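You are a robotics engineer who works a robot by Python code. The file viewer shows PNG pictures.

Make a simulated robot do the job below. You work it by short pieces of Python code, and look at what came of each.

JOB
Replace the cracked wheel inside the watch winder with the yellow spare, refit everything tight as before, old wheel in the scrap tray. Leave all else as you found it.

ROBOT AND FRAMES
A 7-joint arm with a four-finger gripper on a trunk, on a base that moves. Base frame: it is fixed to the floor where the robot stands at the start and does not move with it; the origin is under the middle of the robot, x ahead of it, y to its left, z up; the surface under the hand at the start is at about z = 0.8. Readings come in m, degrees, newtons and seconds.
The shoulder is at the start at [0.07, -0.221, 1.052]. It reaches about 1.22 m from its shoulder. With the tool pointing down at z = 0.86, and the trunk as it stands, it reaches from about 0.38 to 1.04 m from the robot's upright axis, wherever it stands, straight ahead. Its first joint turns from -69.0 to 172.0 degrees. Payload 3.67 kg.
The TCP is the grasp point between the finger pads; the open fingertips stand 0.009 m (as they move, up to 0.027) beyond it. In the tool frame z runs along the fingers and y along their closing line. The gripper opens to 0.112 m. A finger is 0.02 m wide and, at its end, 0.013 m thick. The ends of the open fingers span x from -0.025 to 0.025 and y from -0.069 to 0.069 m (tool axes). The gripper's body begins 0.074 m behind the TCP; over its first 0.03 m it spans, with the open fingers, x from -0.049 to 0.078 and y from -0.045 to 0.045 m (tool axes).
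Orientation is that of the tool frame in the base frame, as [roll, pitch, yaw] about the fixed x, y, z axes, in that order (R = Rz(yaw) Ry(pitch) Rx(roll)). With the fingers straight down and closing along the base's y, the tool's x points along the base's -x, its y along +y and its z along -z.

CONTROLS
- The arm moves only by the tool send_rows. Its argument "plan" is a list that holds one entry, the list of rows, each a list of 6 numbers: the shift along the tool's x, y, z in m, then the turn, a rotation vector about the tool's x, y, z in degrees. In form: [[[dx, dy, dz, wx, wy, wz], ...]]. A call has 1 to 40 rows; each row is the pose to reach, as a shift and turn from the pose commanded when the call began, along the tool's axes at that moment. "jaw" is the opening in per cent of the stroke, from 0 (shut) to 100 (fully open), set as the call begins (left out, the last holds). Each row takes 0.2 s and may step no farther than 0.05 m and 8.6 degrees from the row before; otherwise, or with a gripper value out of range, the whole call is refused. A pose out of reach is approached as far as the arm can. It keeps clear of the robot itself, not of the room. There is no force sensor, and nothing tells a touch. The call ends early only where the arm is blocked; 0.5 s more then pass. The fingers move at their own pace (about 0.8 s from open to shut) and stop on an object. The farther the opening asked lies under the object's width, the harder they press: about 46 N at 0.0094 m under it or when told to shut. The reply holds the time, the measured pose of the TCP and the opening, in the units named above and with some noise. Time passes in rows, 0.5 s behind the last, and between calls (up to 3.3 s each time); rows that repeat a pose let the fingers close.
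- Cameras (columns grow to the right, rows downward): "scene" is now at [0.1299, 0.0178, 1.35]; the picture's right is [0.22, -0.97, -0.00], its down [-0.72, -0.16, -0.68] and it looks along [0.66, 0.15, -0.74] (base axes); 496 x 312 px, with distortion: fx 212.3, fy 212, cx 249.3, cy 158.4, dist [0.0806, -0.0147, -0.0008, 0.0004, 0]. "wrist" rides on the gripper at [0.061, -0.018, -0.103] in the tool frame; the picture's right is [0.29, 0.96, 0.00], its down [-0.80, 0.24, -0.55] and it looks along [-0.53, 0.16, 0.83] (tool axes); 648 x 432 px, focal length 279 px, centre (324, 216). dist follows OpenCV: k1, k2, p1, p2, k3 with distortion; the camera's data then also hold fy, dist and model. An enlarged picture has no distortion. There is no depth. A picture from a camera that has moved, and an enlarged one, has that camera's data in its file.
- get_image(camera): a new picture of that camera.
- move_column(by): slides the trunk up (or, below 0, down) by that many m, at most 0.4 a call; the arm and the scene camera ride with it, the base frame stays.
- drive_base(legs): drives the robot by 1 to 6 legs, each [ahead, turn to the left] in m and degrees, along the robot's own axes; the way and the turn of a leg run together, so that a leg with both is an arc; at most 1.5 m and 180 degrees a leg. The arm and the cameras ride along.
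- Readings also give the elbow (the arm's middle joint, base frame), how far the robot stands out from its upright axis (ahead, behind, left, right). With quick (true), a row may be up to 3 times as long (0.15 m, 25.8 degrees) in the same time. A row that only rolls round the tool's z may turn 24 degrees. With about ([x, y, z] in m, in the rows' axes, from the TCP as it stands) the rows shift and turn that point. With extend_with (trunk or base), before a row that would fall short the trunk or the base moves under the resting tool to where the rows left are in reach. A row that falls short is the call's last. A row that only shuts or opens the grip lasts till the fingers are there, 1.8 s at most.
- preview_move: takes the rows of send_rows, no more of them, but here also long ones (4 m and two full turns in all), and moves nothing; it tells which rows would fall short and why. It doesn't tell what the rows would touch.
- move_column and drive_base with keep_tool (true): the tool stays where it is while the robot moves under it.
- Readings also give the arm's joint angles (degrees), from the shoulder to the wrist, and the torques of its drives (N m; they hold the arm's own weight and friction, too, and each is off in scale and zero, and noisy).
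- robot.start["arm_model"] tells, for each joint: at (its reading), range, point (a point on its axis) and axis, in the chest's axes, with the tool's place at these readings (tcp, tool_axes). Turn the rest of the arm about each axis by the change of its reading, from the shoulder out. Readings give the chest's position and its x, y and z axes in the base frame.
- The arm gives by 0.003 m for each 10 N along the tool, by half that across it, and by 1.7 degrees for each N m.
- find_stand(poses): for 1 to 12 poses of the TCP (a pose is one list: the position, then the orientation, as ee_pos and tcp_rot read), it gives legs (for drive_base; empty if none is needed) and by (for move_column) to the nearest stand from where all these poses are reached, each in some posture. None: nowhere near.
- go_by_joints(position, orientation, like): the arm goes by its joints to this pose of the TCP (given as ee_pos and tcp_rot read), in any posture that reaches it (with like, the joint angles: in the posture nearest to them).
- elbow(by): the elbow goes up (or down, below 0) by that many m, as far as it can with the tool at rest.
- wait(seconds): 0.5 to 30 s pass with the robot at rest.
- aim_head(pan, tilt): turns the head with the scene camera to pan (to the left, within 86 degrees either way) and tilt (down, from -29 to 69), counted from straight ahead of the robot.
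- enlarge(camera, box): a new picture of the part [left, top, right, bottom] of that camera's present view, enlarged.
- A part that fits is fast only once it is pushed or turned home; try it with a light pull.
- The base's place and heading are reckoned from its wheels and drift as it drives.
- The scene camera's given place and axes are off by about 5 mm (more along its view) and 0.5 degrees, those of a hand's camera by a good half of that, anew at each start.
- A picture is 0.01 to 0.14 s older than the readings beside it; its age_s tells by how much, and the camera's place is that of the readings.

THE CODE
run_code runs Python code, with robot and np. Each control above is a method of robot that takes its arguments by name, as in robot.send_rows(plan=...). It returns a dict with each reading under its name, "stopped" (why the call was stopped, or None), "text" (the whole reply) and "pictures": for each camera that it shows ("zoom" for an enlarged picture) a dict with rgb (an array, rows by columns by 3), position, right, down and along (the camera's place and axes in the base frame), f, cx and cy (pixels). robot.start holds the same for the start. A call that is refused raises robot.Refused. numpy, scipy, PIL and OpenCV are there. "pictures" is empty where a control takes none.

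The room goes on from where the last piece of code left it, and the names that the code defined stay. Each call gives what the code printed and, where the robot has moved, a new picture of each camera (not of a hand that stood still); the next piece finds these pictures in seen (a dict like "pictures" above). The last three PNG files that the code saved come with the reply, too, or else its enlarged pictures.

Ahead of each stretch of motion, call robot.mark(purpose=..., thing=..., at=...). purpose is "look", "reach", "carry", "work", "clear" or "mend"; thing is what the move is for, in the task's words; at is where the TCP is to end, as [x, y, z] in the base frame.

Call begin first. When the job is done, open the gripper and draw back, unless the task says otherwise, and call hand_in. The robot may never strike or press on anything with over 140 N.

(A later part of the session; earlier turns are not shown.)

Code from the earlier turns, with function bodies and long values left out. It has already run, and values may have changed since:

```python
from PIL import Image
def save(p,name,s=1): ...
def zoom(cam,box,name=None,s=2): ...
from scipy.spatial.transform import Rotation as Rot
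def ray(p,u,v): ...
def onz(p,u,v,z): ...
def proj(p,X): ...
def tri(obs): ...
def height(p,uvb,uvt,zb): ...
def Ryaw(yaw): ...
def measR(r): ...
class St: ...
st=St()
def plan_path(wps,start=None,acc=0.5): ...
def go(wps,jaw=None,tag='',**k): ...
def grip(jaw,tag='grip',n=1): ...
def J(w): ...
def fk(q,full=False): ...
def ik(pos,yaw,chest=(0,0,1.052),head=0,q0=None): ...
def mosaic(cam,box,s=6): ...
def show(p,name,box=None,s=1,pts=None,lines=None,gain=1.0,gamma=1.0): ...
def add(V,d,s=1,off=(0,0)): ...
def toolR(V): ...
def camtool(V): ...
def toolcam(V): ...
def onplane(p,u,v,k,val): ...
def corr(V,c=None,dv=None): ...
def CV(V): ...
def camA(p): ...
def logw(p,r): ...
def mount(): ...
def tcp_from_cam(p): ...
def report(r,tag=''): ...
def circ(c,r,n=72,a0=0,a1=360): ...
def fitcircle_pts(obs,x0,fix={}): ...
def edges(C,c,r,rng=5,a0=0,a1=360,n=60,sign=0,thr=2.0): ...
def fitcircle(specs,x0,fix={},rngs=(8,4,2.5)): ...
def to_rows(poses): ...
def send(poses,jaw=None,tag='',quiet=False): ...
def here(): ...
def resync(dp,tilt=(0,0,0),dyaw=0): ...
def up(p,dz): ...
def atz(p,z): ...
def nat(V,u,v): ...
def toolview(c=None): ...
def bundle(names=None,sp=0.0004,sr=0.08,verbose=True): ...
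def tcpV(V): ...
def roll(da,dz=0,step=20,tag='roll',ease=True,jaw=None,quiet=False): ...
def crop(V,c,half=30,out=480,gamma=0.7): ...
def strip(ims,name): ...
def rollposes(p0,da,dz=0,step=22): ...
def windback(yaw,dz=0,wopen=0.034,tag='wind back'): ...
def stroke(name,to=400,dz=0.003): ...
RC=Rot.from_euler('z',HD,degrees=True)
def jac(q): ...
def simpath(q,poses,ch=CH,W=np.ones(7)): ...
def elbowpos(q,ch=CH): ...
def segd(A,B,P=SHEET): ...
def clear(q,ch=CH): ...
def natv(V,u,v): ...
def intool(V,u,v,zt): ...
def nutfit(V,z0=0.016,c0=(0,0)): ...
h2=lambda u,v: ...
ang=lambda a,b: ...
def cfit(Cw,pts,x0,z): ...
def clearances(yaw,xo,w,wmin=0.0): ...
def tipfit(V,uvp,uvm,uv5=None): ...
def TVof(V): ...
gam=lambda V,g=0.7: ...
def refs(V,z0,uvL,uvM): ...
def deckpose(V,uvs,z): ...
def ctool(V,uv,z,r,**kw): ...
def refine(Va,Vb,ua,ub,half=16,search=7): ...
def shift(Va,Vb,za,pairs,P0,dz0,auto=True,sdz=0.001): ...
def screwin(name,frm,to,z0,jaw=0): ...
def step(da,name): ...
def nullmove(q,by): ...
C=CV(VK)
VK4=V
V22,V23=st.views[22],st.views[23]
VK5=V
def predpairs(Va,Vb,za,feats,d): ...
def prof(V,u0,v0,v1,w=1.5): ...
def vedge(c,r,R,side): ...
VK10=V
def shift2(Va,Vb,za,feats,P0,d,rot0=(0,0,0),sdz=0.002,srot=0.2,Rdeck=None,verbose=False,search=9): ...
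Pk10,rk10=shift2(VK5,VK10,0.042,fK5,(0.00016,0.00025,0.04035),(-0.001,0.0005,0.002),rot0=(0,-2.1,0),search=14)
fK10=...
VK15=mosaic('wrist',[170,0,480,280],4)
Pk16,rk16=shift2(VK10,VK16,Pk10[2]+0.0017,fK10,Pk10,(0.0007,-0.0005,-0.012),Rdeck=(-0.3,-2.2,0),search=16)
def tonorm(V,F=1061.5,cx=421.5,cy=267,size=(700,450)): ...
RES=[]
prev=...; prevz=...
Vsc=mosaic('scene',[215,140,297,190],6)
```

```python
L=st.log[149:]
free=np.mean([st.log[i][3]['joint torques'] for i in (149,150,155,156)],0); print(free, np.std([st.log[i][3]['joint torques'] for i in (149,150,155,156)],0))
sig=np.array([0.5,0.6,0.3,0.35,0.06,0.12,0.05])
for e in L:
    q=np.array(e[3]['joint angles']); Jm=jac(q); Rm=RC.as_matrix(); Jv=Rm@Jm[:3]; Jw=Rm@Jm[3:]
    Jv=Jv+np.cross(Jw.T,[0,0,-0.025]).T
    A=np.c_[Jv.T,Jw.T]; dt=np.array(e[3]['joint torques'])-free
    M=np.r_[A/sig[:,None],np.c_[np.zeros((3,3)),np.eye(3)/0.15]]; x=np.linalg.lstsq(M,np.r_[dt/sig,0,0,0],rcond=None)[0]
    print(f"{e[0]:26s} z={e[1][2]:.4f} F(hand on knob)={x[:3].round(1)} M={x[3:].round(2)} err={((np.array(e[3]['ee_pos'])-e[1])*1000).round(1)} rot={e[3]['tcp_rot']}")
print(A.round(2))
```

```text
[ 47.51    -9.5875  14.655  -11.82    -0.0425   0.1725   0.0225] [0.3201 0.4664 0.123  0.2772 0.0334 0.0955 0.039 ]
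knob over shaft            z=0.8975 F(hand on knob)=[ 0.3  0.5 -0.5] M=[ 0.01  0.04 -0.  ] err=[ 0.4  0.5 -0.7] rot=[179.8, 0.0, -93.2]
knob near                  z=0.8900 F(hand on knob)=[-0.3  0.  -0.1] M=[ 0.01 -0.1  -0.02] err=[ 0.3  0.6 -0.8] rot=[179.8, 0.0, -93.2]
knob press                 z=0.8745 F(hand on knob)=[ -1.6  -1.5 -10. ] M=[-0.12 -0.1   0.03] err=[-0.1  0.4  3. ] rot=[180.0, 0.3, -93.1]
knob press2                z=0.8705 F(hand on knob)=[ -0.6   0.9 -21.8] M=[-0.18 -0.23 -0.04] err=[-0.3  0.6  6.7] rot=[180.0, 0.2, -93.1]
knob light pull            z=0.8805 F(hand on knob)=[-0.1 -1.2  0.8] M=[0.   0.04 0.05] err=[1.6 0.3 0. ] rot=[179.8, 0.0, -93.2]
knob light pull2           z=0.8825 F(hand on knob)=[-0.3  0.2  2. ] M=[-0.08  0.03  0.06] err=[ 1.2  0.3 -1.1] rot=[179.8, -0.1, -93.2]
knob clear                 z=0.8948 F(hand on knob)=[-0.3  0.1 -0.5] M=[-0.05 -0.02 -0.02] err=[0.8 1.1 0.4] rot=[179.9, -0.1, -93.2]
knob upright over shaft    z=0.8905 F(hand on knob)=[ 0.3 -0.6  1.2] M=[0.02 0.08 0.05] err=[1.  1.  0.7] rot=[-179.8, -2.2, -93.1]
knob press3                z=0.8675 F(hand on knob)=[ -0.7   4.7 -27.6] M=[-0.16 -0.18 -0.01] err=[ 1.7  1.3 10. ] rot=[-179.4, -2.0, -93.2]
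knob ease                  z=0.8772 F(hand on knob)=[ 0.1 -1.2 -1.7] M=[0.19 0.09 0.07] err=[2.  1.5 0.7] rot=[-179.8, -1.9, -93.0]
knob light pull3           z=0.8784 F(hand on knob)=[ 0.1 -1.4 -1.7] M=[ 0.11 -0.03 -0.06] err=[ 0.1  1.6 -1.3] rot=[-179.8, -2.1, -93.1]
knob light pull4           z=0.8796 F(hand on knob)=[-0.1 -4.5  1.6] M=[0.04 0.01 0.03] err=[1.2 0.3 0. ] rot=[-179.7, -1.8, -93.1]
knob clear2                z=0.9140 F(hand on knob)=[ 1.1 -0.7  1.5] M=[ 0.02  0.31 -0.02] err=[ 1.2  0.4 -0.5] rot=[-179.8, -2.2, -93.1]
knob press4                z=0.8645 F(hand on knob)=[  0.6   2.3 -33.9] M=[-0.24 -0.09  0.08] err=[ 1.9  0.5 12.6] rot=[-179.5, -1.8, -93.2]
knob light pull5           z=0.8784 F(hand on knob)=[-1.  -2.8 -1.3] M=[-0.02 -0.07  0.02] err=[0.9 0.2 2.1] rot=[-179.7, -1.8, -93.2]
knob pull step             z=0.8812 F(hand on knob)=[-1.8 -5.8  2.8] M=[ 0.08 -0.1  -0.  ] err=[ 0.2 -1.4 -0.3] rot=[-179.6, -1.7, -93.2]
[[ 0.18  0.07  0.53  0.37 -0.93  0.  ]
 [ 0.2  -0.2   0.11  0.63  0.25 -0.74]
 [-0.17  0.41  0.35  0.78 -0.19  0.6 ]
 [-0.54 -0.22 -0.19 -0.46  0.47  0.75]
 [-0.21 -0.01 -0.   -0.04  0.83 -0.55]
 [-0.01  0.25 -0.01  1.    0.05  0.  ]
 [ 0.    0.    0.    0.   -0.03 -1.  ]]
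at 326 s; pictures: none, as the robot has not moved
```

```python
def wrench(r,free,zoff=-0.025):
    q=np.array(r['joint angles']); Jm=jac(q); Rm=RC.as_matrix(); Jv=Rm@Jm[:3]; Jw=Rm@Jm[3:]
    Jv=Jv+np.cross(Jw.T,[0,0,zoff]).T
    A=np.c_[Jv.T,Jw.T]; dt=np.array(r['joint torques'])-free
    M=np.r_[A/sig[:,None],np.c_[np.zeros((3,3)),np.eye(3)/0.15]]; return np.linalg.lstsq(M,np.r_[dt/sig,0,0,0],rcond=None)[0]
freeK=free.copy()
for z in (0.8828,0.8841,0.8854,0.8867,0.8880):
    send([[0.6688,0.1767,z,267]],tag='knob pull step')
    Vn=mosaic('wrist',[170,0,480,280],4)
    Pn,_=shift2(VK10,Vn,Pk10[2]+0.0017,fK10,Pk10,prev-Pk10+[0,0,(z-prevz)*0.7],Rdeck=(-0.3,-2.2,0),search=14)
    off=z-Pn[2]; RES.append((z,Pn,Vn)); W=wrench(st.last,freeK); print('   offset',round(off,5),'F',W.round(2))
    prev,prevz=Pn,z
    if off>0.8501 or W[2]>4.5: print('tension'); break
strip([crop(r[2],(322,175),30,400) for r in RES[-3:]],'a.png')
```

```text
knob pull step t=326.6 cmd=[0.6688 0.1767 0.8828] yaw=267.0 err=[ 0.6 -0.8  0.4] [-2.  -0.1  0. ] camerr=[-0.5 -2.6  0. ] [-2.04 -0.07 -0.09] w=0.0159 stop=None
   q=[132.4, 27.2, 47.0, 120.7, -63.6, -59.0, 5.7] tau=[48.06, -9.27, 14.38, -12.11, 0.06, 0.04, -0.05]
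  P mm [-0.5   0.13 34.45] rot [ 0.13  0.14 -0.02] n 8 rms 0.27
   offset 0.84835 F [ 0.16 -0.81  0.89  0.03  0.14  0.04]
knob pull step t=327.0 cmd=[0.6688 0.1767 0.8841] yaw=267.0 err=[-0.8 -0.2 -0.7] [-2.  -0.1  0. ] camerr=[ 0.1 -0.6 -0.9] [-1.98 -0.08 -0.16] w=0.0159 stop=None
   q=[132.4, 27.1, 47.1, 120.7, -63.5, -59.0, 5.7] tau=[48.01, -9.22, 14.41, -12.05, 0.01, 0.09, -0.01]
  P mm [-0.07  0.15 35.31] rot [ 0.01  0.08 -0.04] n 8 rms 0.31
   offset 0.84879 F [ 0.22 -0.64  0.66  0.04  0.1   0.01]
knob pull step t=327.4 cmd=[0.6688 0.1767 0.8854] yaw=267.0 err=[-0.4 -0.3 -0.8] [-2.  -0.1  0. ] camerr=[-0.5 -1.   0.2] [-1.98 -0.1  -0.04] w=0.0159 stop=None
   q=[132.5, 27.2, 47.1, 120.6, -63.4, -59.1, 5.6] tau=[47.81, -8.27, 14.59, -12.11, 0.03, 0.01, 0.01]
  P mm [ 0.2   0.27 36.04] rot [ 0.09  0.09 -0.01] n 8 rms 0.23
   offset 0.84936 F [ 0.27 -1.01  1.14  0.07  0.12 -0.01]
knob pull step t=327.9 cmd=[0.6688 0.1767 0.8867] yaw=267.0 err=[ 0.7 -0.2 -0.4] [-2.  -0.1  0. ] camerr=[ 0.1 -1.4 -1.1] [-1.98 -0.17 -0.01] w=0.0159 stop=None
   q=[132.5, 27.2, 47.1, 120.6, -63.4, -59.2, 5.5] tau=[47.6, -8.02, 14.67, -12.09, -0.04, 0.05, -0.04]
  P mm [-0.    0.52 36.93] rot [ 0.01  0.1  -0.02] n 8 rms 0.41
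   offset 0.84977 F [ 0.4  -0.88  0.93  0.08  0.11  0.04]
knob pull step t=328.3 cmd=[0.6688 0.1767 0.888 ] yaw=267.0 err=[ 0.3  0.4 -1.5] [-2.  -0.1  0. ] camerr=[ 0.9 -0.3 -1.2] [-2.01 -0.21 -0.1 ] w=0.0159 stop=None
   q=[132.6, 27.2, 47.2, 120.5, -63.3, -59.2, 5.5] tau=[48.26, -9.48, 14.58, -12.13, 0.01, 0.1, 0.01]
  P mm [ 0.24  0.72 37.8 ] rot [ 0.04  0.1  -0.04] n 8 rms 0.41
   offset 0.8502 F [ 0.16 -0.48  1.01  0.02  0.08 -0.  ]
tension
at 328 s; pictures: scene, wrist, a.png
```

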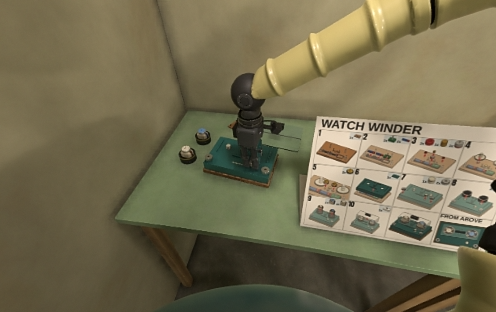

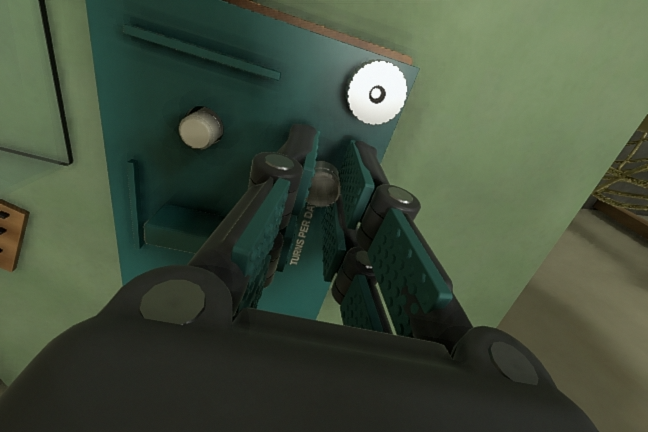

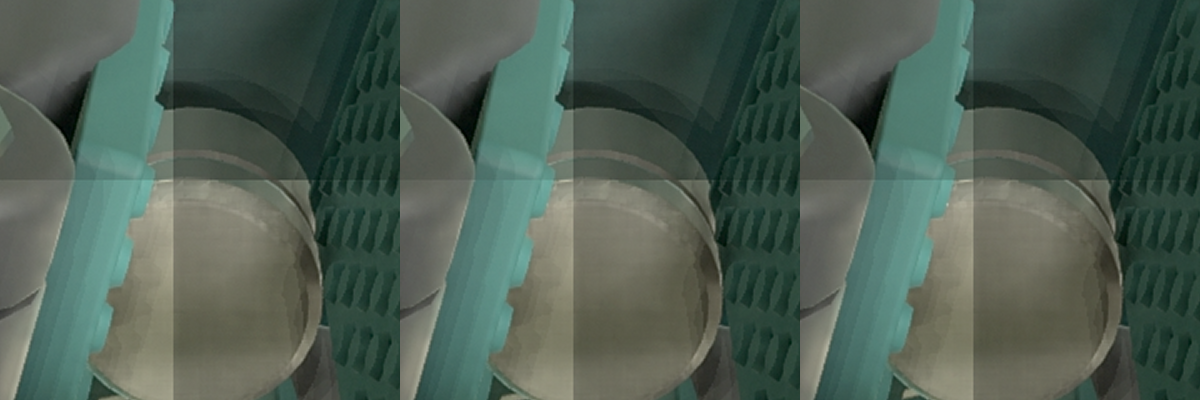

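```python
robot.mark(purpose='mend',thing='knob: lift clear and press home again',at=[0.6687,0.1763,0.868])
go([(0.6688,0.1766,0.908,267,0.08,0.0)],tag='knob clear3',quiet=True)
go([(0.6687,0.1763,0.8905,267,0.06,0.0),(0.6687,0.1763,0.8680,267,0.025)],tag='knob press5')
print(wrench(st.last,freeK).round(2))
VK17=mosaic('wrist',[170,0,480,280],4)
Pk17,_=shift2(VK10,VK17,Pk10[2]+0.0017,fK10,Pk10,(0.001,-0.0005,-0.013),Rdeck=(-0.3,-2.2,0),search=16)
strip([crop(V22,(322,190),34),crop(VK15,(322,190),34),crop(VK17,(322,190),34)],'a.png')
```

```text
knob press5 t=330.8 cmd=[0.6687 0.1763 0.868 ] yaw=267.0 err=[1.4 1.4 9. ] [-1.9 -0.5 -0.1] camerr=[ 0.4 -1.   9.6] [-1.83 -0.53 -0.17] w=0.0159 stop=None
   q=[131.8, 27.0, 46.8, 120.8, -64.6, -58.3, 6.2] tau=[30.98, -13.8, 7.16, -7.15, -0.14, 1.29, 0.0]
[ -0.25   4.96 -29.42  -0.15  -0.09   0.04]
  P mm [ 0.28  0.77 28.72] rot [0.   0.15 0.01] n 8 rms 0.49
at 331 s; pictures: scene, wrist, a.png
```

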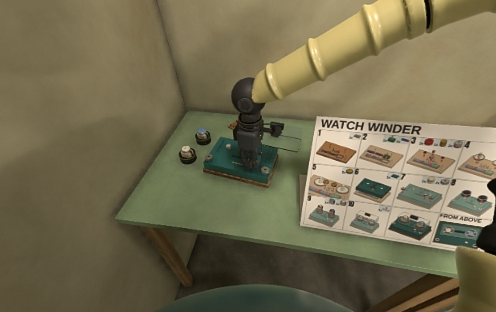

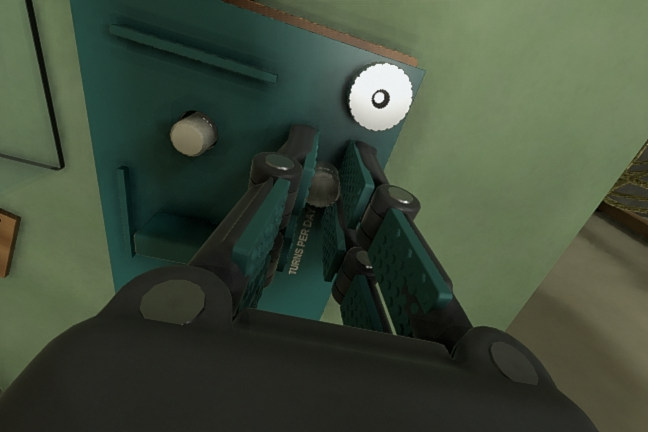

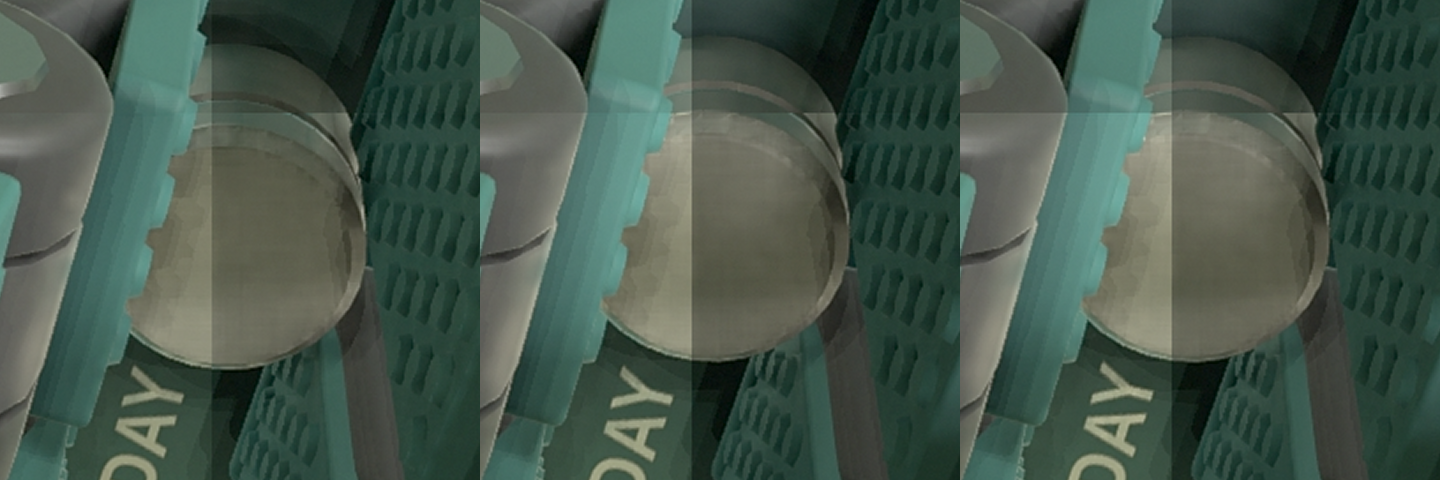

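```python
go([(0.6687,0.1762,0.8757,267,0.03)],tag='knob ease2')
robot.mark(purpose='clear',thing='knob',at=[0.6687,0.1762,0.92])
grip(J(0.034),'knob release2')
VK18=mosaic('wrist',[268,150,376,222],6)
robot.mark(purpose='reach',thing='cup with the blue watch',at=[0.8002,0.4159,0.8324])
st.want=np.zeros(3)
go([(0.6687,0.1762,0.925,267,0.12,0.02),(0.800,0.414,0.925,267,0.28,0.025),(0.8002,0.4155,0.885,267,0.10)],jaw=J(0.078),tag='above cupB')
VB1=mosaic('wrist',[170,20,560,280],3.2); print(VB1['id'])
C=CV(VB1)
show(VB1,'a.png',lines=[proj(C,circ((0.8002,0.4159,0.829),0.029))],gamma=0.8)
VS2=mosaic('scene',[195,125,300,195],6); show(VS2,'b.png',s=2)
show(VK18,'c.png',gamma=0.7)
```

```text
knob ease2 t=331.4 cmd=[0.6687 0.1762 0.8757] yaw=267.0 err=[1.7 1.7 1.6] [-1.8 -0.2 -0.1] camerr=[ 0.8 -1.7  2.2] [-1.93 -0.34  0.03] w=0.0159 stop=None
   q=[132.0, 27.0, 46.8, 120.7, -64.2, -58.4, 6.0] tau=[45.63, -8.62, 12.77, -11.32, 0.0, 0.09, -0.01]
knob release2 t=332.0 cmd=[0.6687 0.1762 0.8757] yaw=267.0 err=[-0.5  0.7  1.1] [-1.8 -0.3 -0.1] camerr=[ 0.4 -0.8  1.3] [-1.74 -0.35 -0.14] w=0.0338 stop=None
   q=[132.0, 27.0, 46.7, 121.0, -64.5, -58.1, 6.2] tau=[45.91, -9.67, 13.13, -11.67, -0.18, 0.25, 0.04]
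Traceback (most recent call last):
  File "code135", line 7, in <module>
    go([(0.6687,0.1762,0.925,267,0.12,0.02),(0.800,0.414,0.925,267,0.28,0.025),(0.8002,0.4155,0.885,267,0.10)],jaw=J(0.078),tag='above cupB')
    ~~^^^^^^^^^^^^^^^^^^^^^^^^^^^^^^^^^^^^^^^^^^^^^^^^^^^^^^^^^^^^^^^^^^^^^^^^^^^^^^^^^^^^^^^^^^^^^^^^^^^^^^^^^^^^^^^^^^^^^^^^^^^^^^^^^^^^^^^
  File "code7", line 56, in go
    def go(wps,jaw=None,tag='',**k): return send(plan_path(wps),jaw,tag,**k)
                                            ~~~~^^^^^^^^^^^^^^^^^^^^^^^^^^^^
  File "code20", line 20, in send
    r=robot.send_rows(plan=[to_rows(ch)],**kw); jaw=None
Refused: row 4 steps farther than a row can; nothing moved
at 332 s; pictures: scene, wrist, 1318_zoom.png
```

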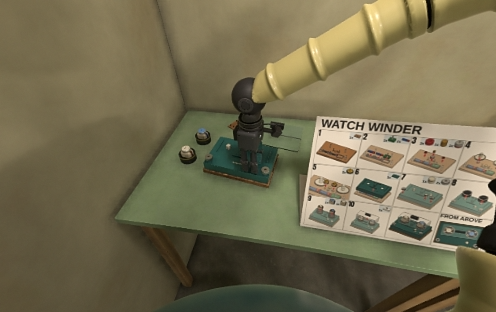

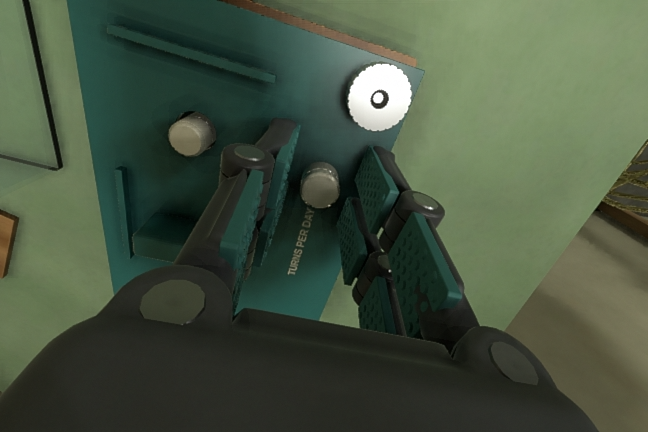

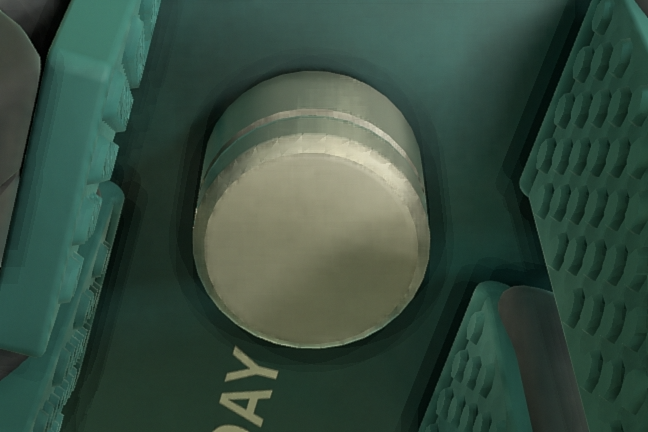

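```python
print(st.tilt,st.want)
go([(0.6687,0.1762,0.925,267,0.12,0.02),(0.800,0.414,0.925,267,0.24,0.025),(0.8002,0.4155,0.885,267,0.10)],jaw=J(0.078),tag='above cupB')
VB1=mosaic('wrist',[170,20,560,280],3.2); print(VB1['id'])
C=CV(VB1)
show(VB1,'a.png',lines=[proj(C,circ((0.8002,0.4159,0.829),0.029))],gamma=0.8)
VS2=mosaic('scene',[195,125,300,195],6); show(VS2,'b.png',s=2)
Na,Nb=tonorm(st.views[20]),tonorm(VS2)
for n,p,h in (('text',(385,296),14),('knob',(436,300),20),('knobtop',(436,291),10),('ribF',(412,269),9),('nutR',(499,326),22),('hubR',(472,240),14)):
    u,sc=refine(Na,Nb,p,p,half=h,search=8); print(n,(u-p).round(2),round(sc,2))
strip([Image.fromarray(x['rgb'][250:350,370:530]).resize((800,500),Image.BICUBIC) for x in (Na,Nb)],'c.png')
C20=CV(st.views[20]); print([onz(C20,u/2,v/2,0.8505).round(4) for u,v in ((670,499),(834,535))], onz(C20,871/2,582/2,0.8624).round(4))
```

```text
[-2.  -0.1  0. ] [0. 0. 0.]
above cupB t=334.6 cmd=[0.8002 0.4155 0.885 ] yaw=267.0 err=[ 0.4 -0.5 -0.5] [0.  0.2 0. ] camerr=[-0.2 -0.6 -0.4] [-0.06  0.09 -0.  ] w=0.0779 stop=None
   q=[117.5, 6.7, 54.3, 80.2, -54.7, -67.1, -8.3] tau=[65.58, 3.57, 15.75, -14.96, -0.11, 0.29, 0.01]
172
text [2.49 1.75] 0.94
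knob [1.49 1.18] 0.99
knobtop [1.47 1.19] 0.99
ribF [2.93 1.8 ] 0.97
nutR [1.91 1.28] 0.96
hubR [1.17 1.78] 0.99
[array([0.6992, 0.2558, 0.8505]), array([0.6975, 0.1969, 0.8505])] [0.6687 0.1762 0.8624]
at 335 s; pictures: scene, wrist, a.png, b.png, c.png
```

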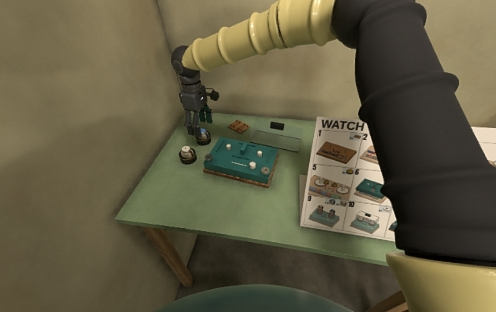

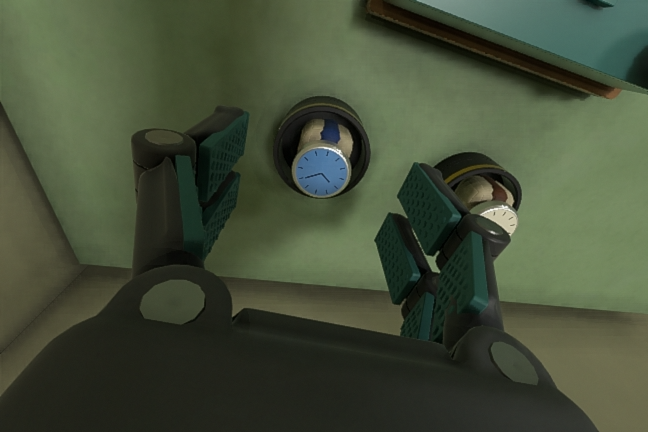

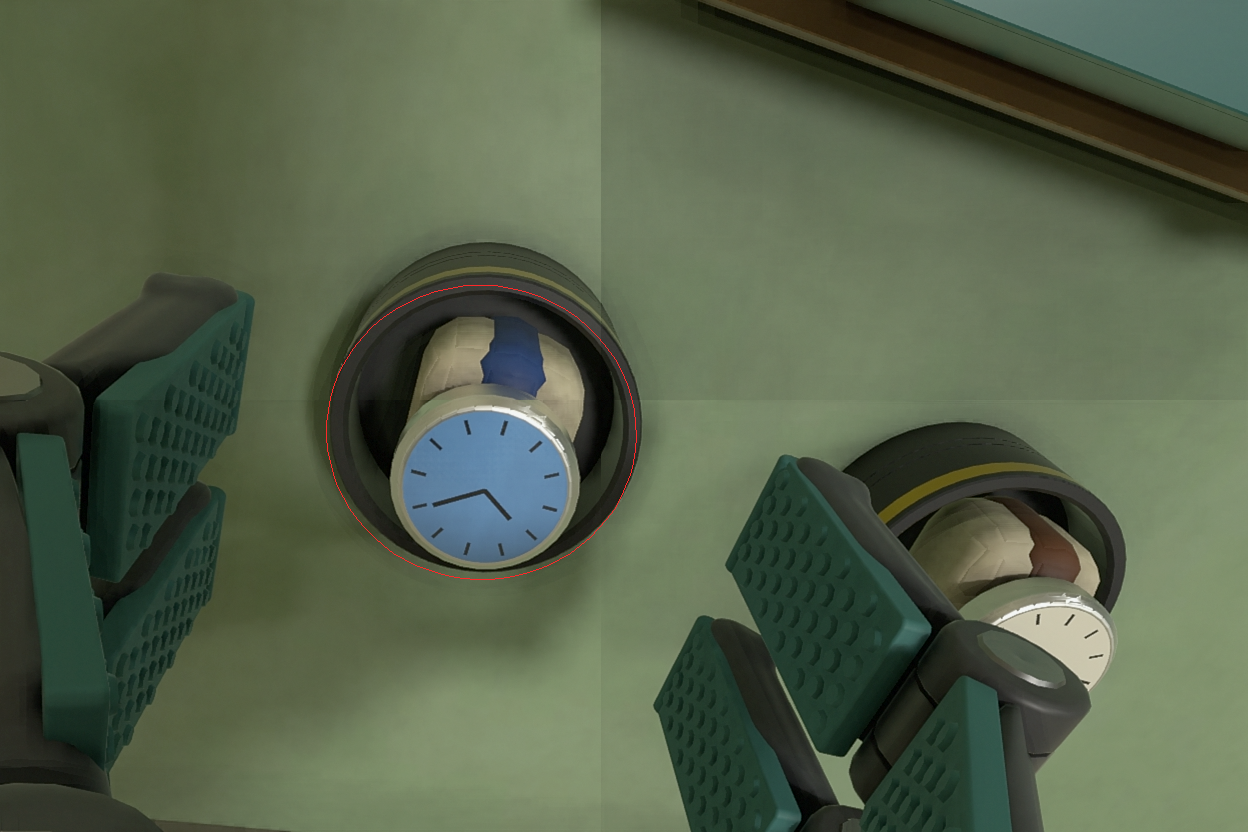

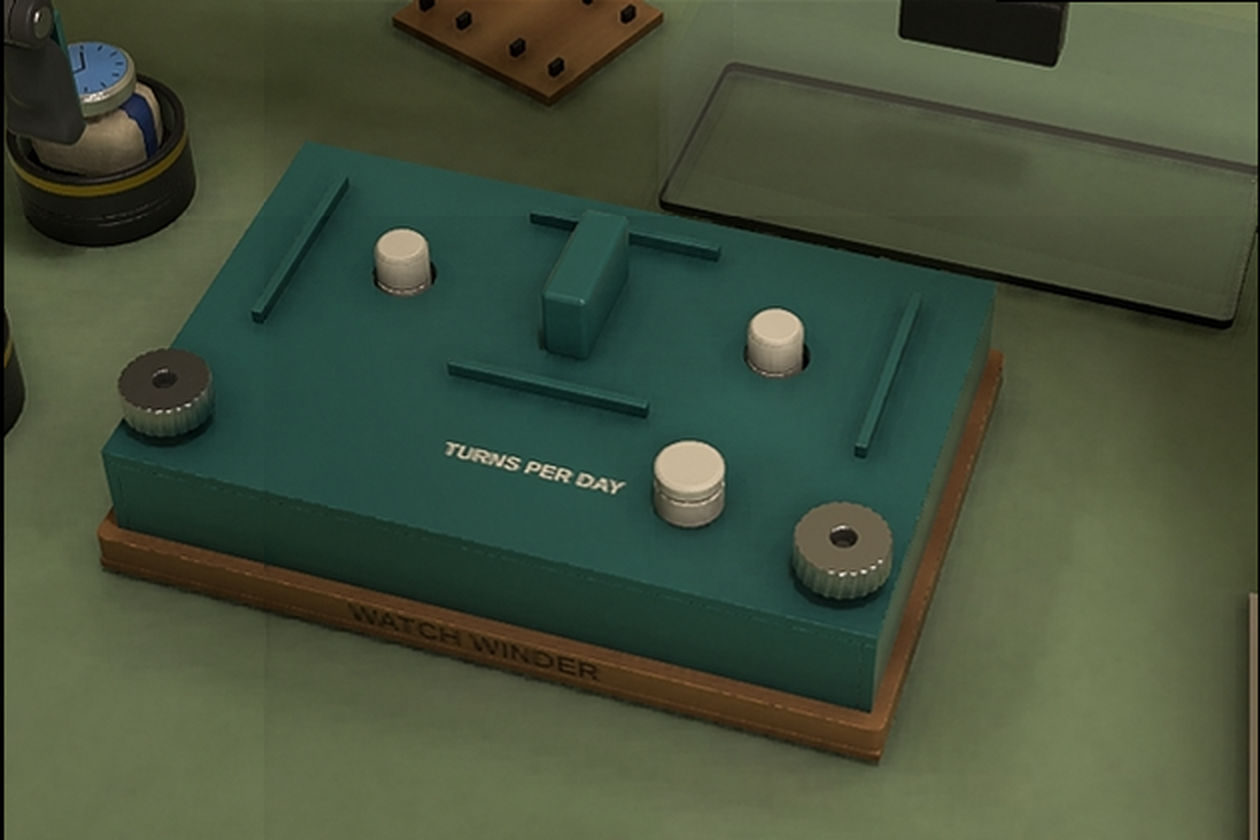

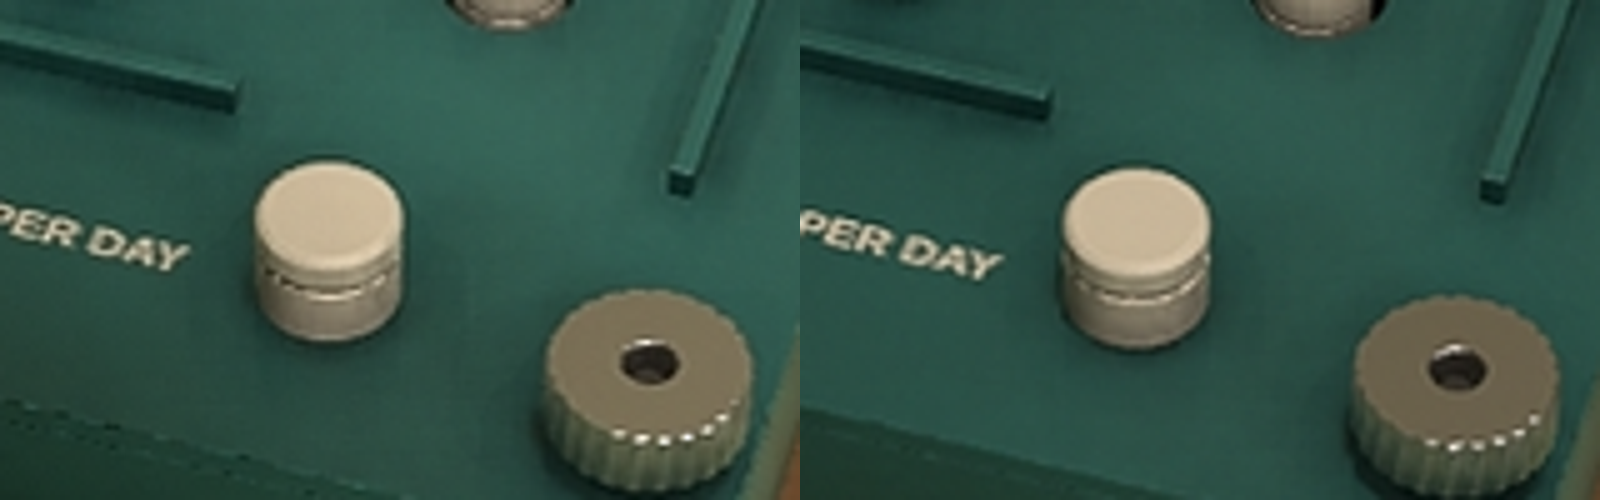

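```python
T=TVof(VB1)
x=fitcircle_pts([(T,[(330,430),(641,420),(486,277),(365,335),(605,335),(360,515),(610,510),(420,290),(555,292),(340,480),(632,470)])],[0,0,0.0556,0.029],{}); print(x)
print(fitcircle([(T,dict(n=90))],x[0],{},rngs=(4,2.5)))
print(fitcircle([(T,dict(n=90))],x[0],{2:0.0556},rngs=(4,2.5)))
show(st.views[12],'a.png',gamma=0.8); show(st.views[14],'b.png',gamma=0.8); show(st.views[15],'c.png',gamma=0.8)
```

```text
(array([ 0.0033, -0.0009,  0.0481,  0.0275]), 1.4875535791984502)
(array([ 0.0584, -0.0156, -0.0948,  0.0015]), 0.53, [75])
(array([ 0.0035, -0.0009,  0.0556,  0.0275]), 1.12, [58])
at 335 s; pictures: a.png, b.png, c.png
```

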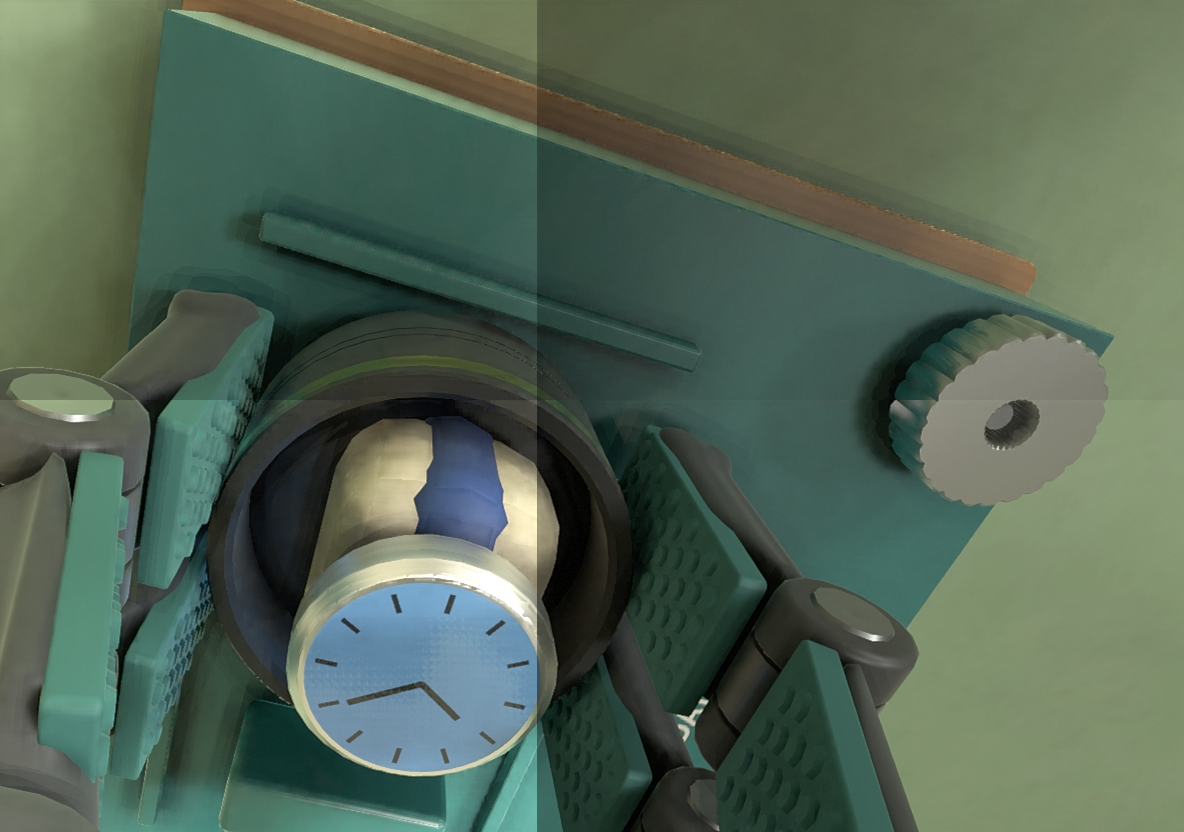

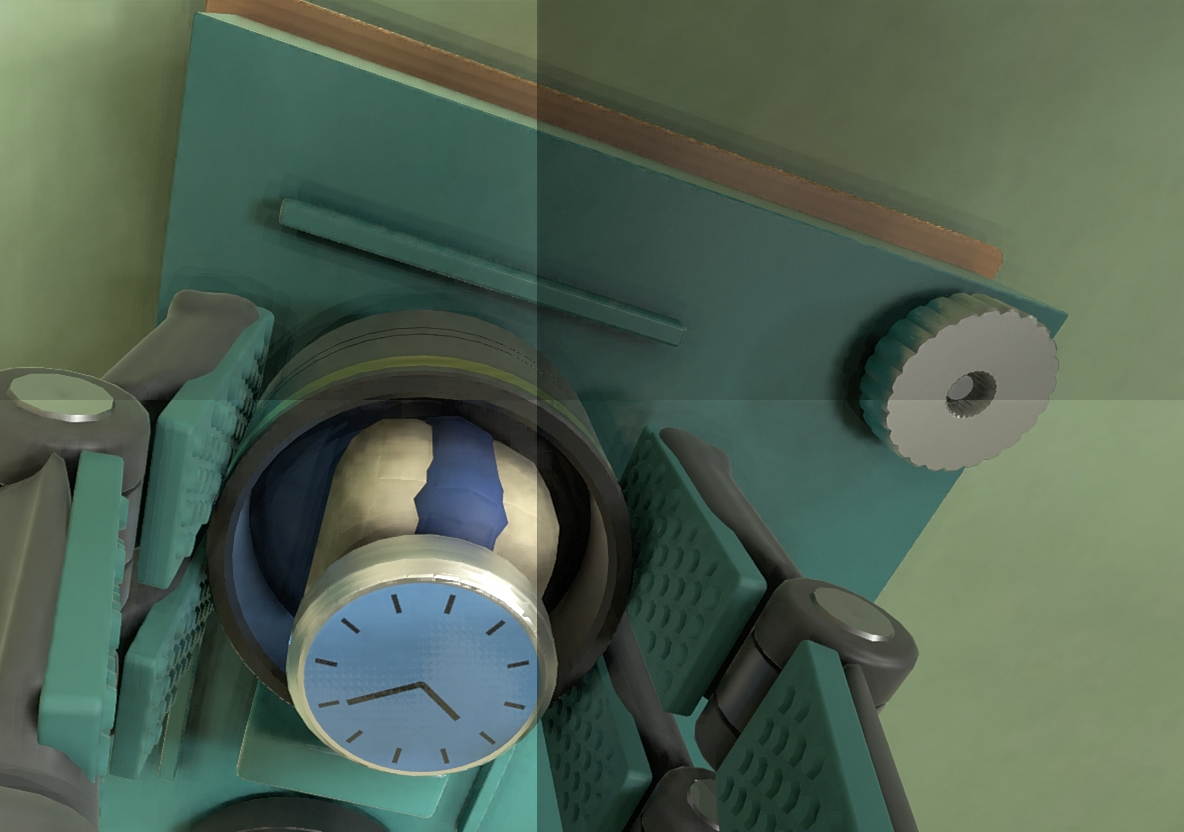

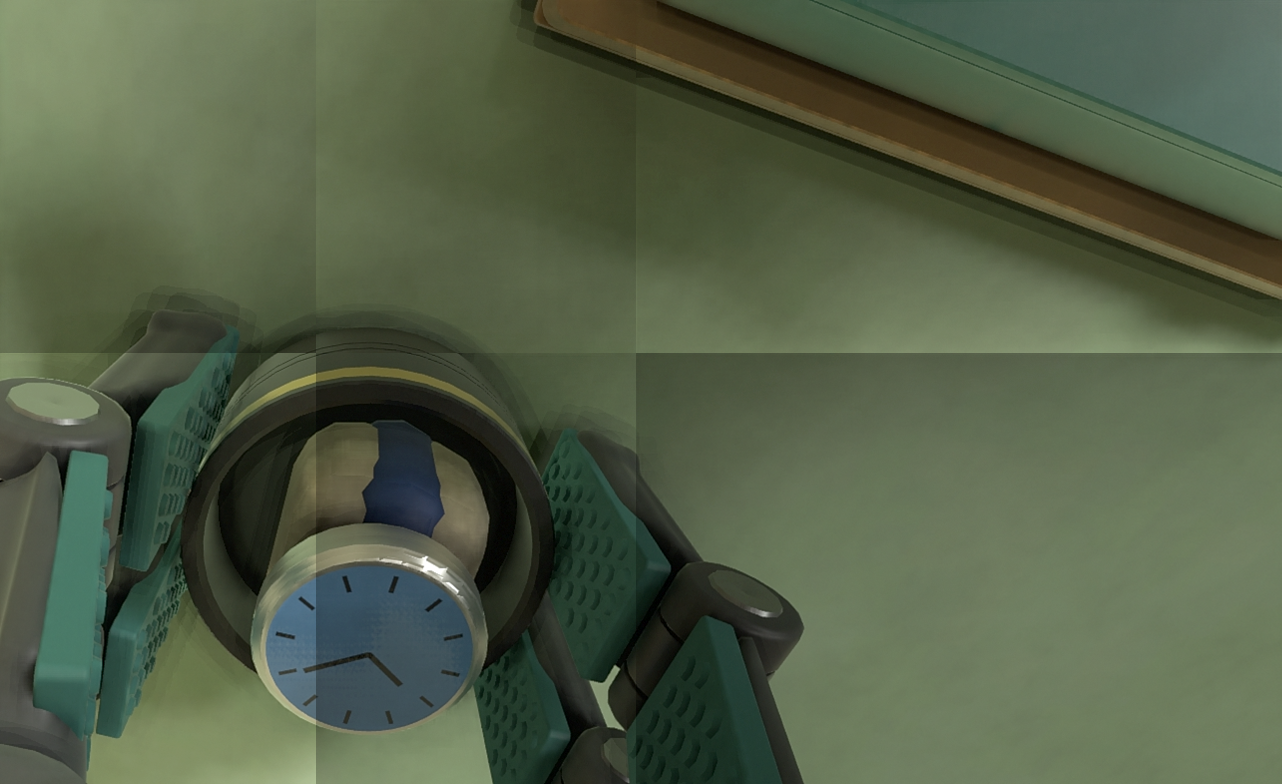

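```python
V12=st.views[12]; V14=st.views[14]; V18=st.views[18]
tick12=[(397,603),(450,603),(496,628),(518,664),(514,705),(488,738),(445,756),(398,755),(354,737),(329,704),(326,662),(350,625)]
tickn=[(467,428),(504,428),(536,447),(551,476),(549,509),(531,535),(501,549),(467,548),(437,533),(420,507),(419,472),(435,443)]
A=np.array([intool(V12,*p,-0.0205) for p in tick12]); ca=A.mean(0); ra=np.linalg.norm(A-ca,axis=1).mean(); print(ca*1000,ra*1000)
for z in (0.031,0.0326,0.034):
    B=np.array([intool(VB1,*p,z) for p in tickn]); cb=B.mean(0); print(z,cb*1000,np.linalg.norm(B-cb,axis=1).mean()*1000, np.degrees(np.mean(np.angle(((B-cb)[:,0]+1j*(B-cb)[:,1])/((A-ca)[:,0]+1j*(A-ca)[:,1])))))
```

```text
[  1.1713   0.7709 -20.5   ] 11.389377520306594
0.031 [ 1.3831 -0.0661 31.    ] 11.159401862910807 0.5137120974887543
0.0326 [ 0.6646  0.1299 32.6   ] 11.292787464137048 0.5137120974887529
0.034 [ 0.036   0.3013 34.    ] 11.409499865210005 0.5137120974887571
at 335 s; pictures: none, as the robot has not moved
```

```python
go([(0.8007,0.4163,0.8318,267,0.09)],jaw=J(0.070),tag='cupB down2')
grip(0,'cupB grip2')
VB2=mosaic('wrist',[190,20,560,280],3.2); print(VB2['id'])
for p,h in (((422,684),30),((460,470),30),((420,355),20),((230,520),20),((610,540),20)):
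    u,sc=refine(V12,VB2,p,p,half=h,search=12); print(p,(u-p).round(1),round(sc,2))
strip([crop(V12,(322,190),80,640),crop(VB2,(322,190),80,640)],'a.png')
```

```text
cupB down2 t=335.9 cmd=[0.8007 0.4163 0.8318] yaw=267.0 err=[2.1 2.  0.4] [0.  0.2 0. ] camerr=[ 2.1 -0.8 -0.1] [ 0.05  0.01 -0.05] w=0.0699 stop=None
   q=[114.0, 6.0, 53.0, 80.0, -57.0, -64.1, -7.3] tau=[66.17, 2.71, 15.3, -13.78, -0.08, 0.27, 0.04]
cupB grip2 t=336.9 cmd=[0.8007 0.4163 0.8318] yaw=267.0 err=[1.9 1.6 0.4] [0.  0.2 0. ] camerr=[ 1.9 -1.1 -0.1] [ 0.06  0.02 -0.02] w=0.0579 stop=None
   q=[114.1, 6.0, 53.0, 80.1, -57.0, -64.1, -7.3] tau=[65.63, 3.33, 15.01, -13.53, -0.11, 0.31, 0.08]
174
(422, 684) [  2.4 -12. ] 0.55
(460, 470) [  2.4 -12. ] 0.83
(420, 355) [-12 -12] 0.63
(230, 520) [  3.3 -12. ] 0.76
(610, 540) [2.  9.8] 0.78
at 337 s; pictures: scene, wrist, a.png
```

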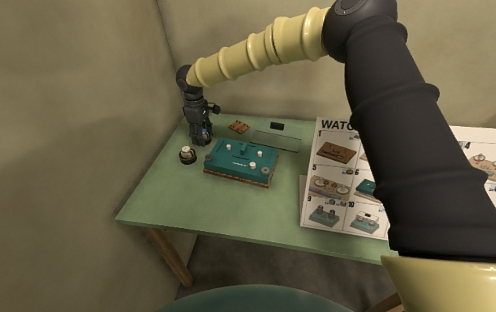

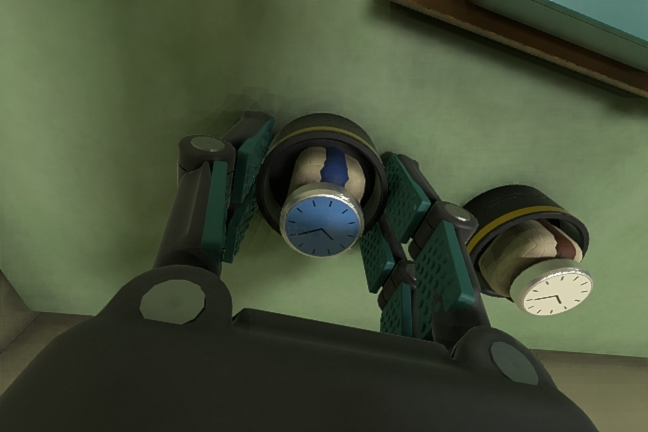

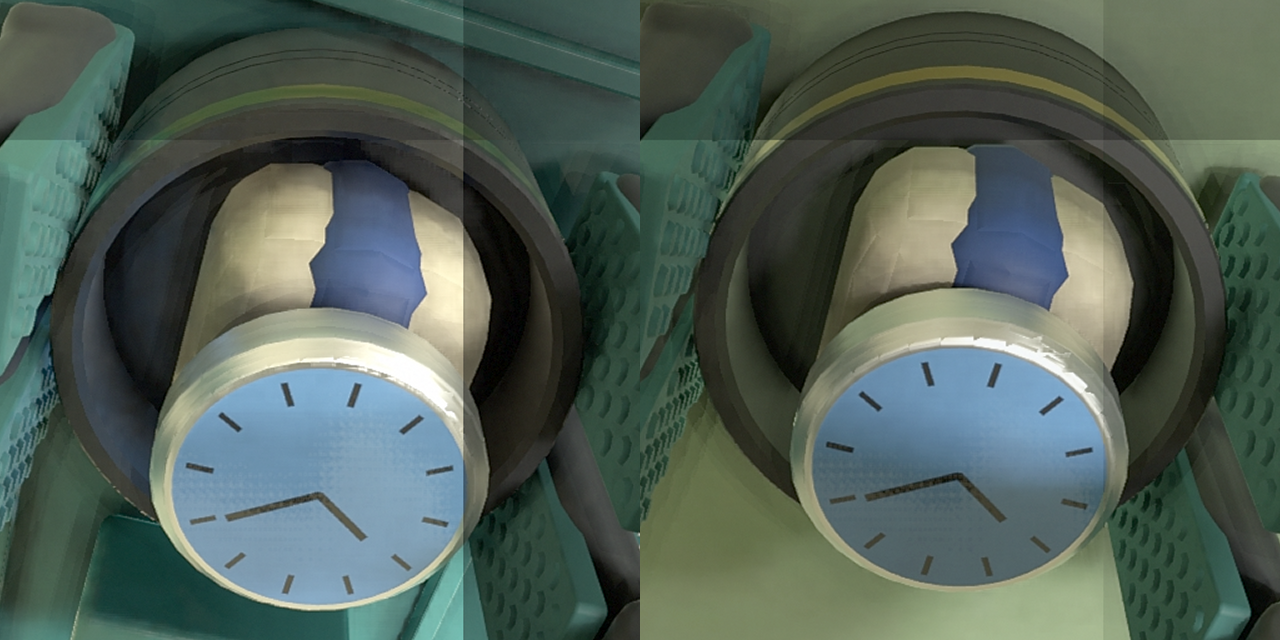

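```python
fc=[(p,0.0525,14) for p in tick12]+[((415,497),0.042,12),((508,522),0.042,12)]
PcB0=np.array([-0.0008,0.0004,0.032])
PcB,rcB=shift2(V12,VB2,0.032,fc,PcB0,(0.0019,-0.0003,0.0),sdz=0.001,srot=0.3,search=10)
def ringfit(V,z,r,x0,a0=-50,a1=50,rng=4,sign=0):
    T=TVof(V); return fitcircle([(T,dict(a0=a0,a1=a1,n=50,sign=sign))],[x0[0],x0[1],z,r],{2:z,3:r},rngs=(rng,2.5))
def prof2(V,u0,v0,v1): return [p for p in prof(V,u0,v0,v1) if p[1]>10]
print(prof2(V14,322,108,150)); print(prof2(VB2,322,108,150))
for V in (V14,VB2):
    T=TVof(V); print(V['id'],fitcircle([(T,dict(a0=-130,a1=-70,n=30)),(T,dict(a0=70,a1=130,n=30))],[(-0.0008 if V is V14 else 0.001),0.0003,0.003,0.029],{2:0.003},rngs=(5,3)))
```

```text
P mm [ 0.69  0.24 33.2 ] rot [-0.32  0.21  0.35] n 14 rms 0.22
[(109.4, 12), (111.9, 21), (116.8, 27), (122.15, 51), (122.6, 45), (124.2, 46), (124.7, 73), (131.1, 69), (131.85, 31), (133.6, 25), (134.25, 53), (135.7, 29), (137.15, 37), (138.1, 11), (144.1, 92), (145.0, 30), (145.6, 24)]
[(111.7, 16), (112.2, 20), (112.85, 147), (113.55, 15), (117.85, 30), (118.45, 35), (119.9, 39), (120.35, 45), (126.5, 89), (129.4, 91), (130.95, 25), (132.25, 25), (137.75, 47), (139.35, 34), (144.9, 14), (146.2, 21), (146.95, 150)]
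14 (array([0.0007, 0.0002, 0.003 , 0.0293]), 1.38, [22, 25])
174 (array([0.0024, 0.0001, 0.003 , 0.029 ]), 1.35, [23, 21])
at 337 s; pictures: none, as the robot has not moved
```

```python
robot.mark(purpose='carry',thing='cup with the blue watch onto the right hub',at=[0.7322,0.1685,0.881])
go([(0.8007,0.4163,0.925,267,0.13,0.03),(0.7322,0.1685,0.922,267.2,0.2,0.015),(0.7322,0.1685,0.8965,267.2,0.06)],tag='cupB over hub')
VB3=mosaic('wrist',[190,20,560,280],3.2); print(VB3['id'])
freeB=np.array(st.last['joint torques'])
f14=[((287,210),0.004),((677,332),0.004),((200,18),0.0),((1062,317),0.0),((961,387),0.009),((990,258),-0.036),((212,6),-0.036,5)]
P14,r14=shift2(V12,V14,0.0337,[((268,224),0.004),((692,357),0.004),((171,16),0.0,12),((1107,339),0.0),((1001,417),0.009)],PcB0,(0,0,0.0135),search=12)
PB3,rB3=shift2(V14,VB3,P14[2]+0.0017,f14[:5],P14,(0.0,0,0.0015),search=16)
show(VB3,'a.png',gamma=0.8)
```

```text
cupB over hub t=340.0 cmd=[0.7322 0.1685 0.8965] yaw=267.2 err=[ 0.5  0.5 -1. ] [ 0.   0.2 -0.2] camerr=[ 0.8 -1.  -1.6] [-0.01  0.23 -0.25] w=0.0579 stop=None
   q=[130.6, 30.8, 47.1, 114.4, -63.1, -61.4, -2.2] tau=[51.33, -10.95, 15.96, -12.14, -0.12, 0.29, 0.01]
175
  P mm [-0.69  1.23 45.38] rot [-0.1   0.02 -0.03] n 5 rms 0.49
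  P mm [-0.09  0.77 47.76] rot [ 0.11  0.21 -0.43] n 5 rms 1.35
at 340 s; pictures: scene, wrist, a.png
```

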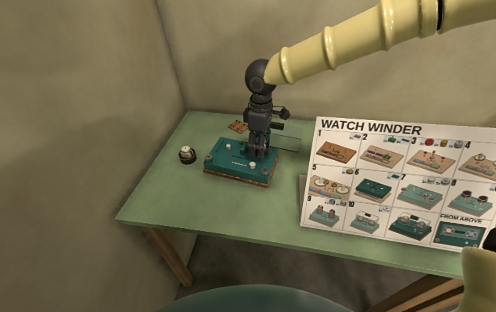

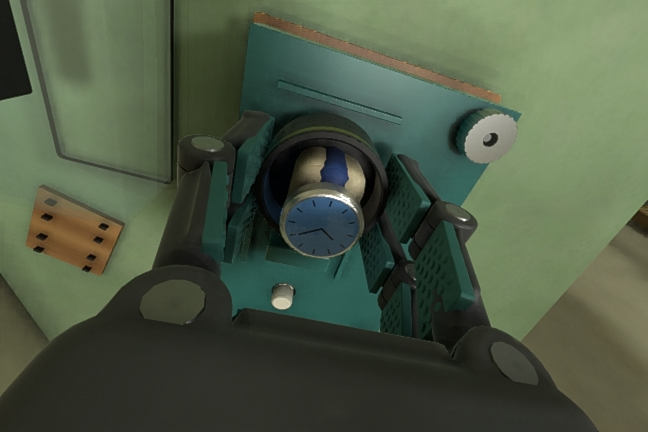

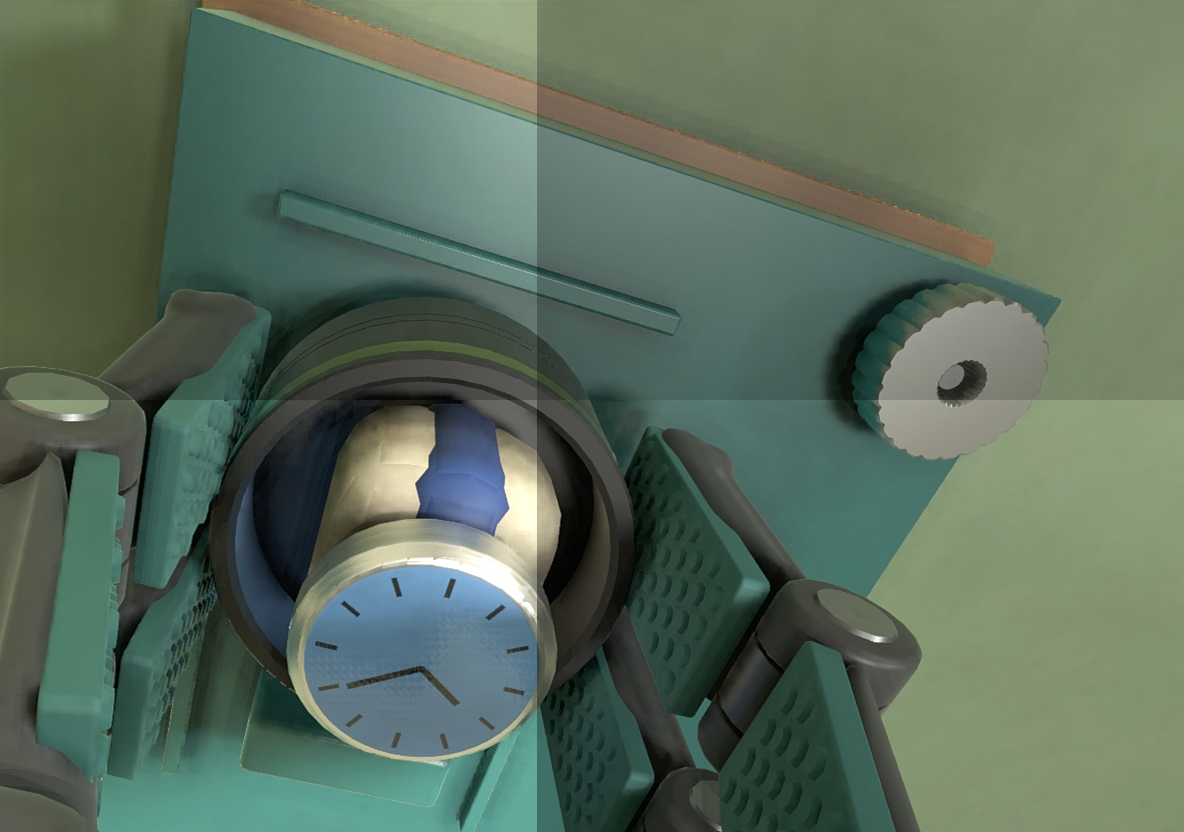

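```python
za=P14[2]+0.0017; T=TVof(VB3)
Pd,rd=shift2(V14,VB3,za,f14[:4],P14,(0.0008,-0.0004,0.0024),search=12)
for nm,ua,h,hf in (('stud',(961,387),0.009,14),('basecorner',(996,255),-0.036,12),('basecornerL',(213,8),-0.036,7),('nutedge',(905,320),0.008,16)):
    X=intool(V14,*ua,za-h); Xp=Rot.from_rotvec(rd,degrees=True).apply(X-P14)+Pd
    up_=np.ravel(proj(T,Xp)); u,sc=refine(V14,VB3,ua,up_.round(),half=hf,search=8)
    print(nm,up_.round(1),u.round(1),round(sc,2),((intool(VB3,*u,Xp[2])-Xp)*1000).round(2))
# hub against its hole in the deck: first (V23) and now (VK5)
for V,zt,c in ((V23,0.0504,(128,510)),(VK5,0.0420,(104,530))):
    Tt=TVof(V); c0=intool(V,*c,zt-0.0127)
    hub=fitcircle([(Tt,dict(a0=100,a1=290,n=50))],[c0[0],c0[1],zt-0.0117,0.0076],{2:zt-0.0117},rngs=(6,3))
    print(V['id'],'hub',hub)
strip([crop(V23,(208,124),26,600),crop(VK4,(206,126),26,600)],'a.png')
```

```text
P mm [-0.03  0.85 47.57] rot [ 0.14  0.06 -0.51] n 4 rms 0.91
stud [955.  373.1] [952.2 376.4] 0.97 [-0.59 -0.12 -0.  ]
basecorner [990.3 242.8] [987.7 241.7] 0.78 [ 0.02 -0.61 -0.  ]
basecornerL [210.1   4.9] [210.4   3.7] 0.96 [0.18 0.03 0.  ]
nutedge [898.6 306.9] [891.7 313.9] 0.97 [-1.24 -0.43 -0.  ]
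23 hub (array([ 0.0041, -0.064 ,  0.0387,  0.0071]), 0.87, [47])
149 hub (array([ 0.0048, -0.0632,  0.0303,  0.0079]), 0.29, [46])
at 340 s; pictures: a.png
```

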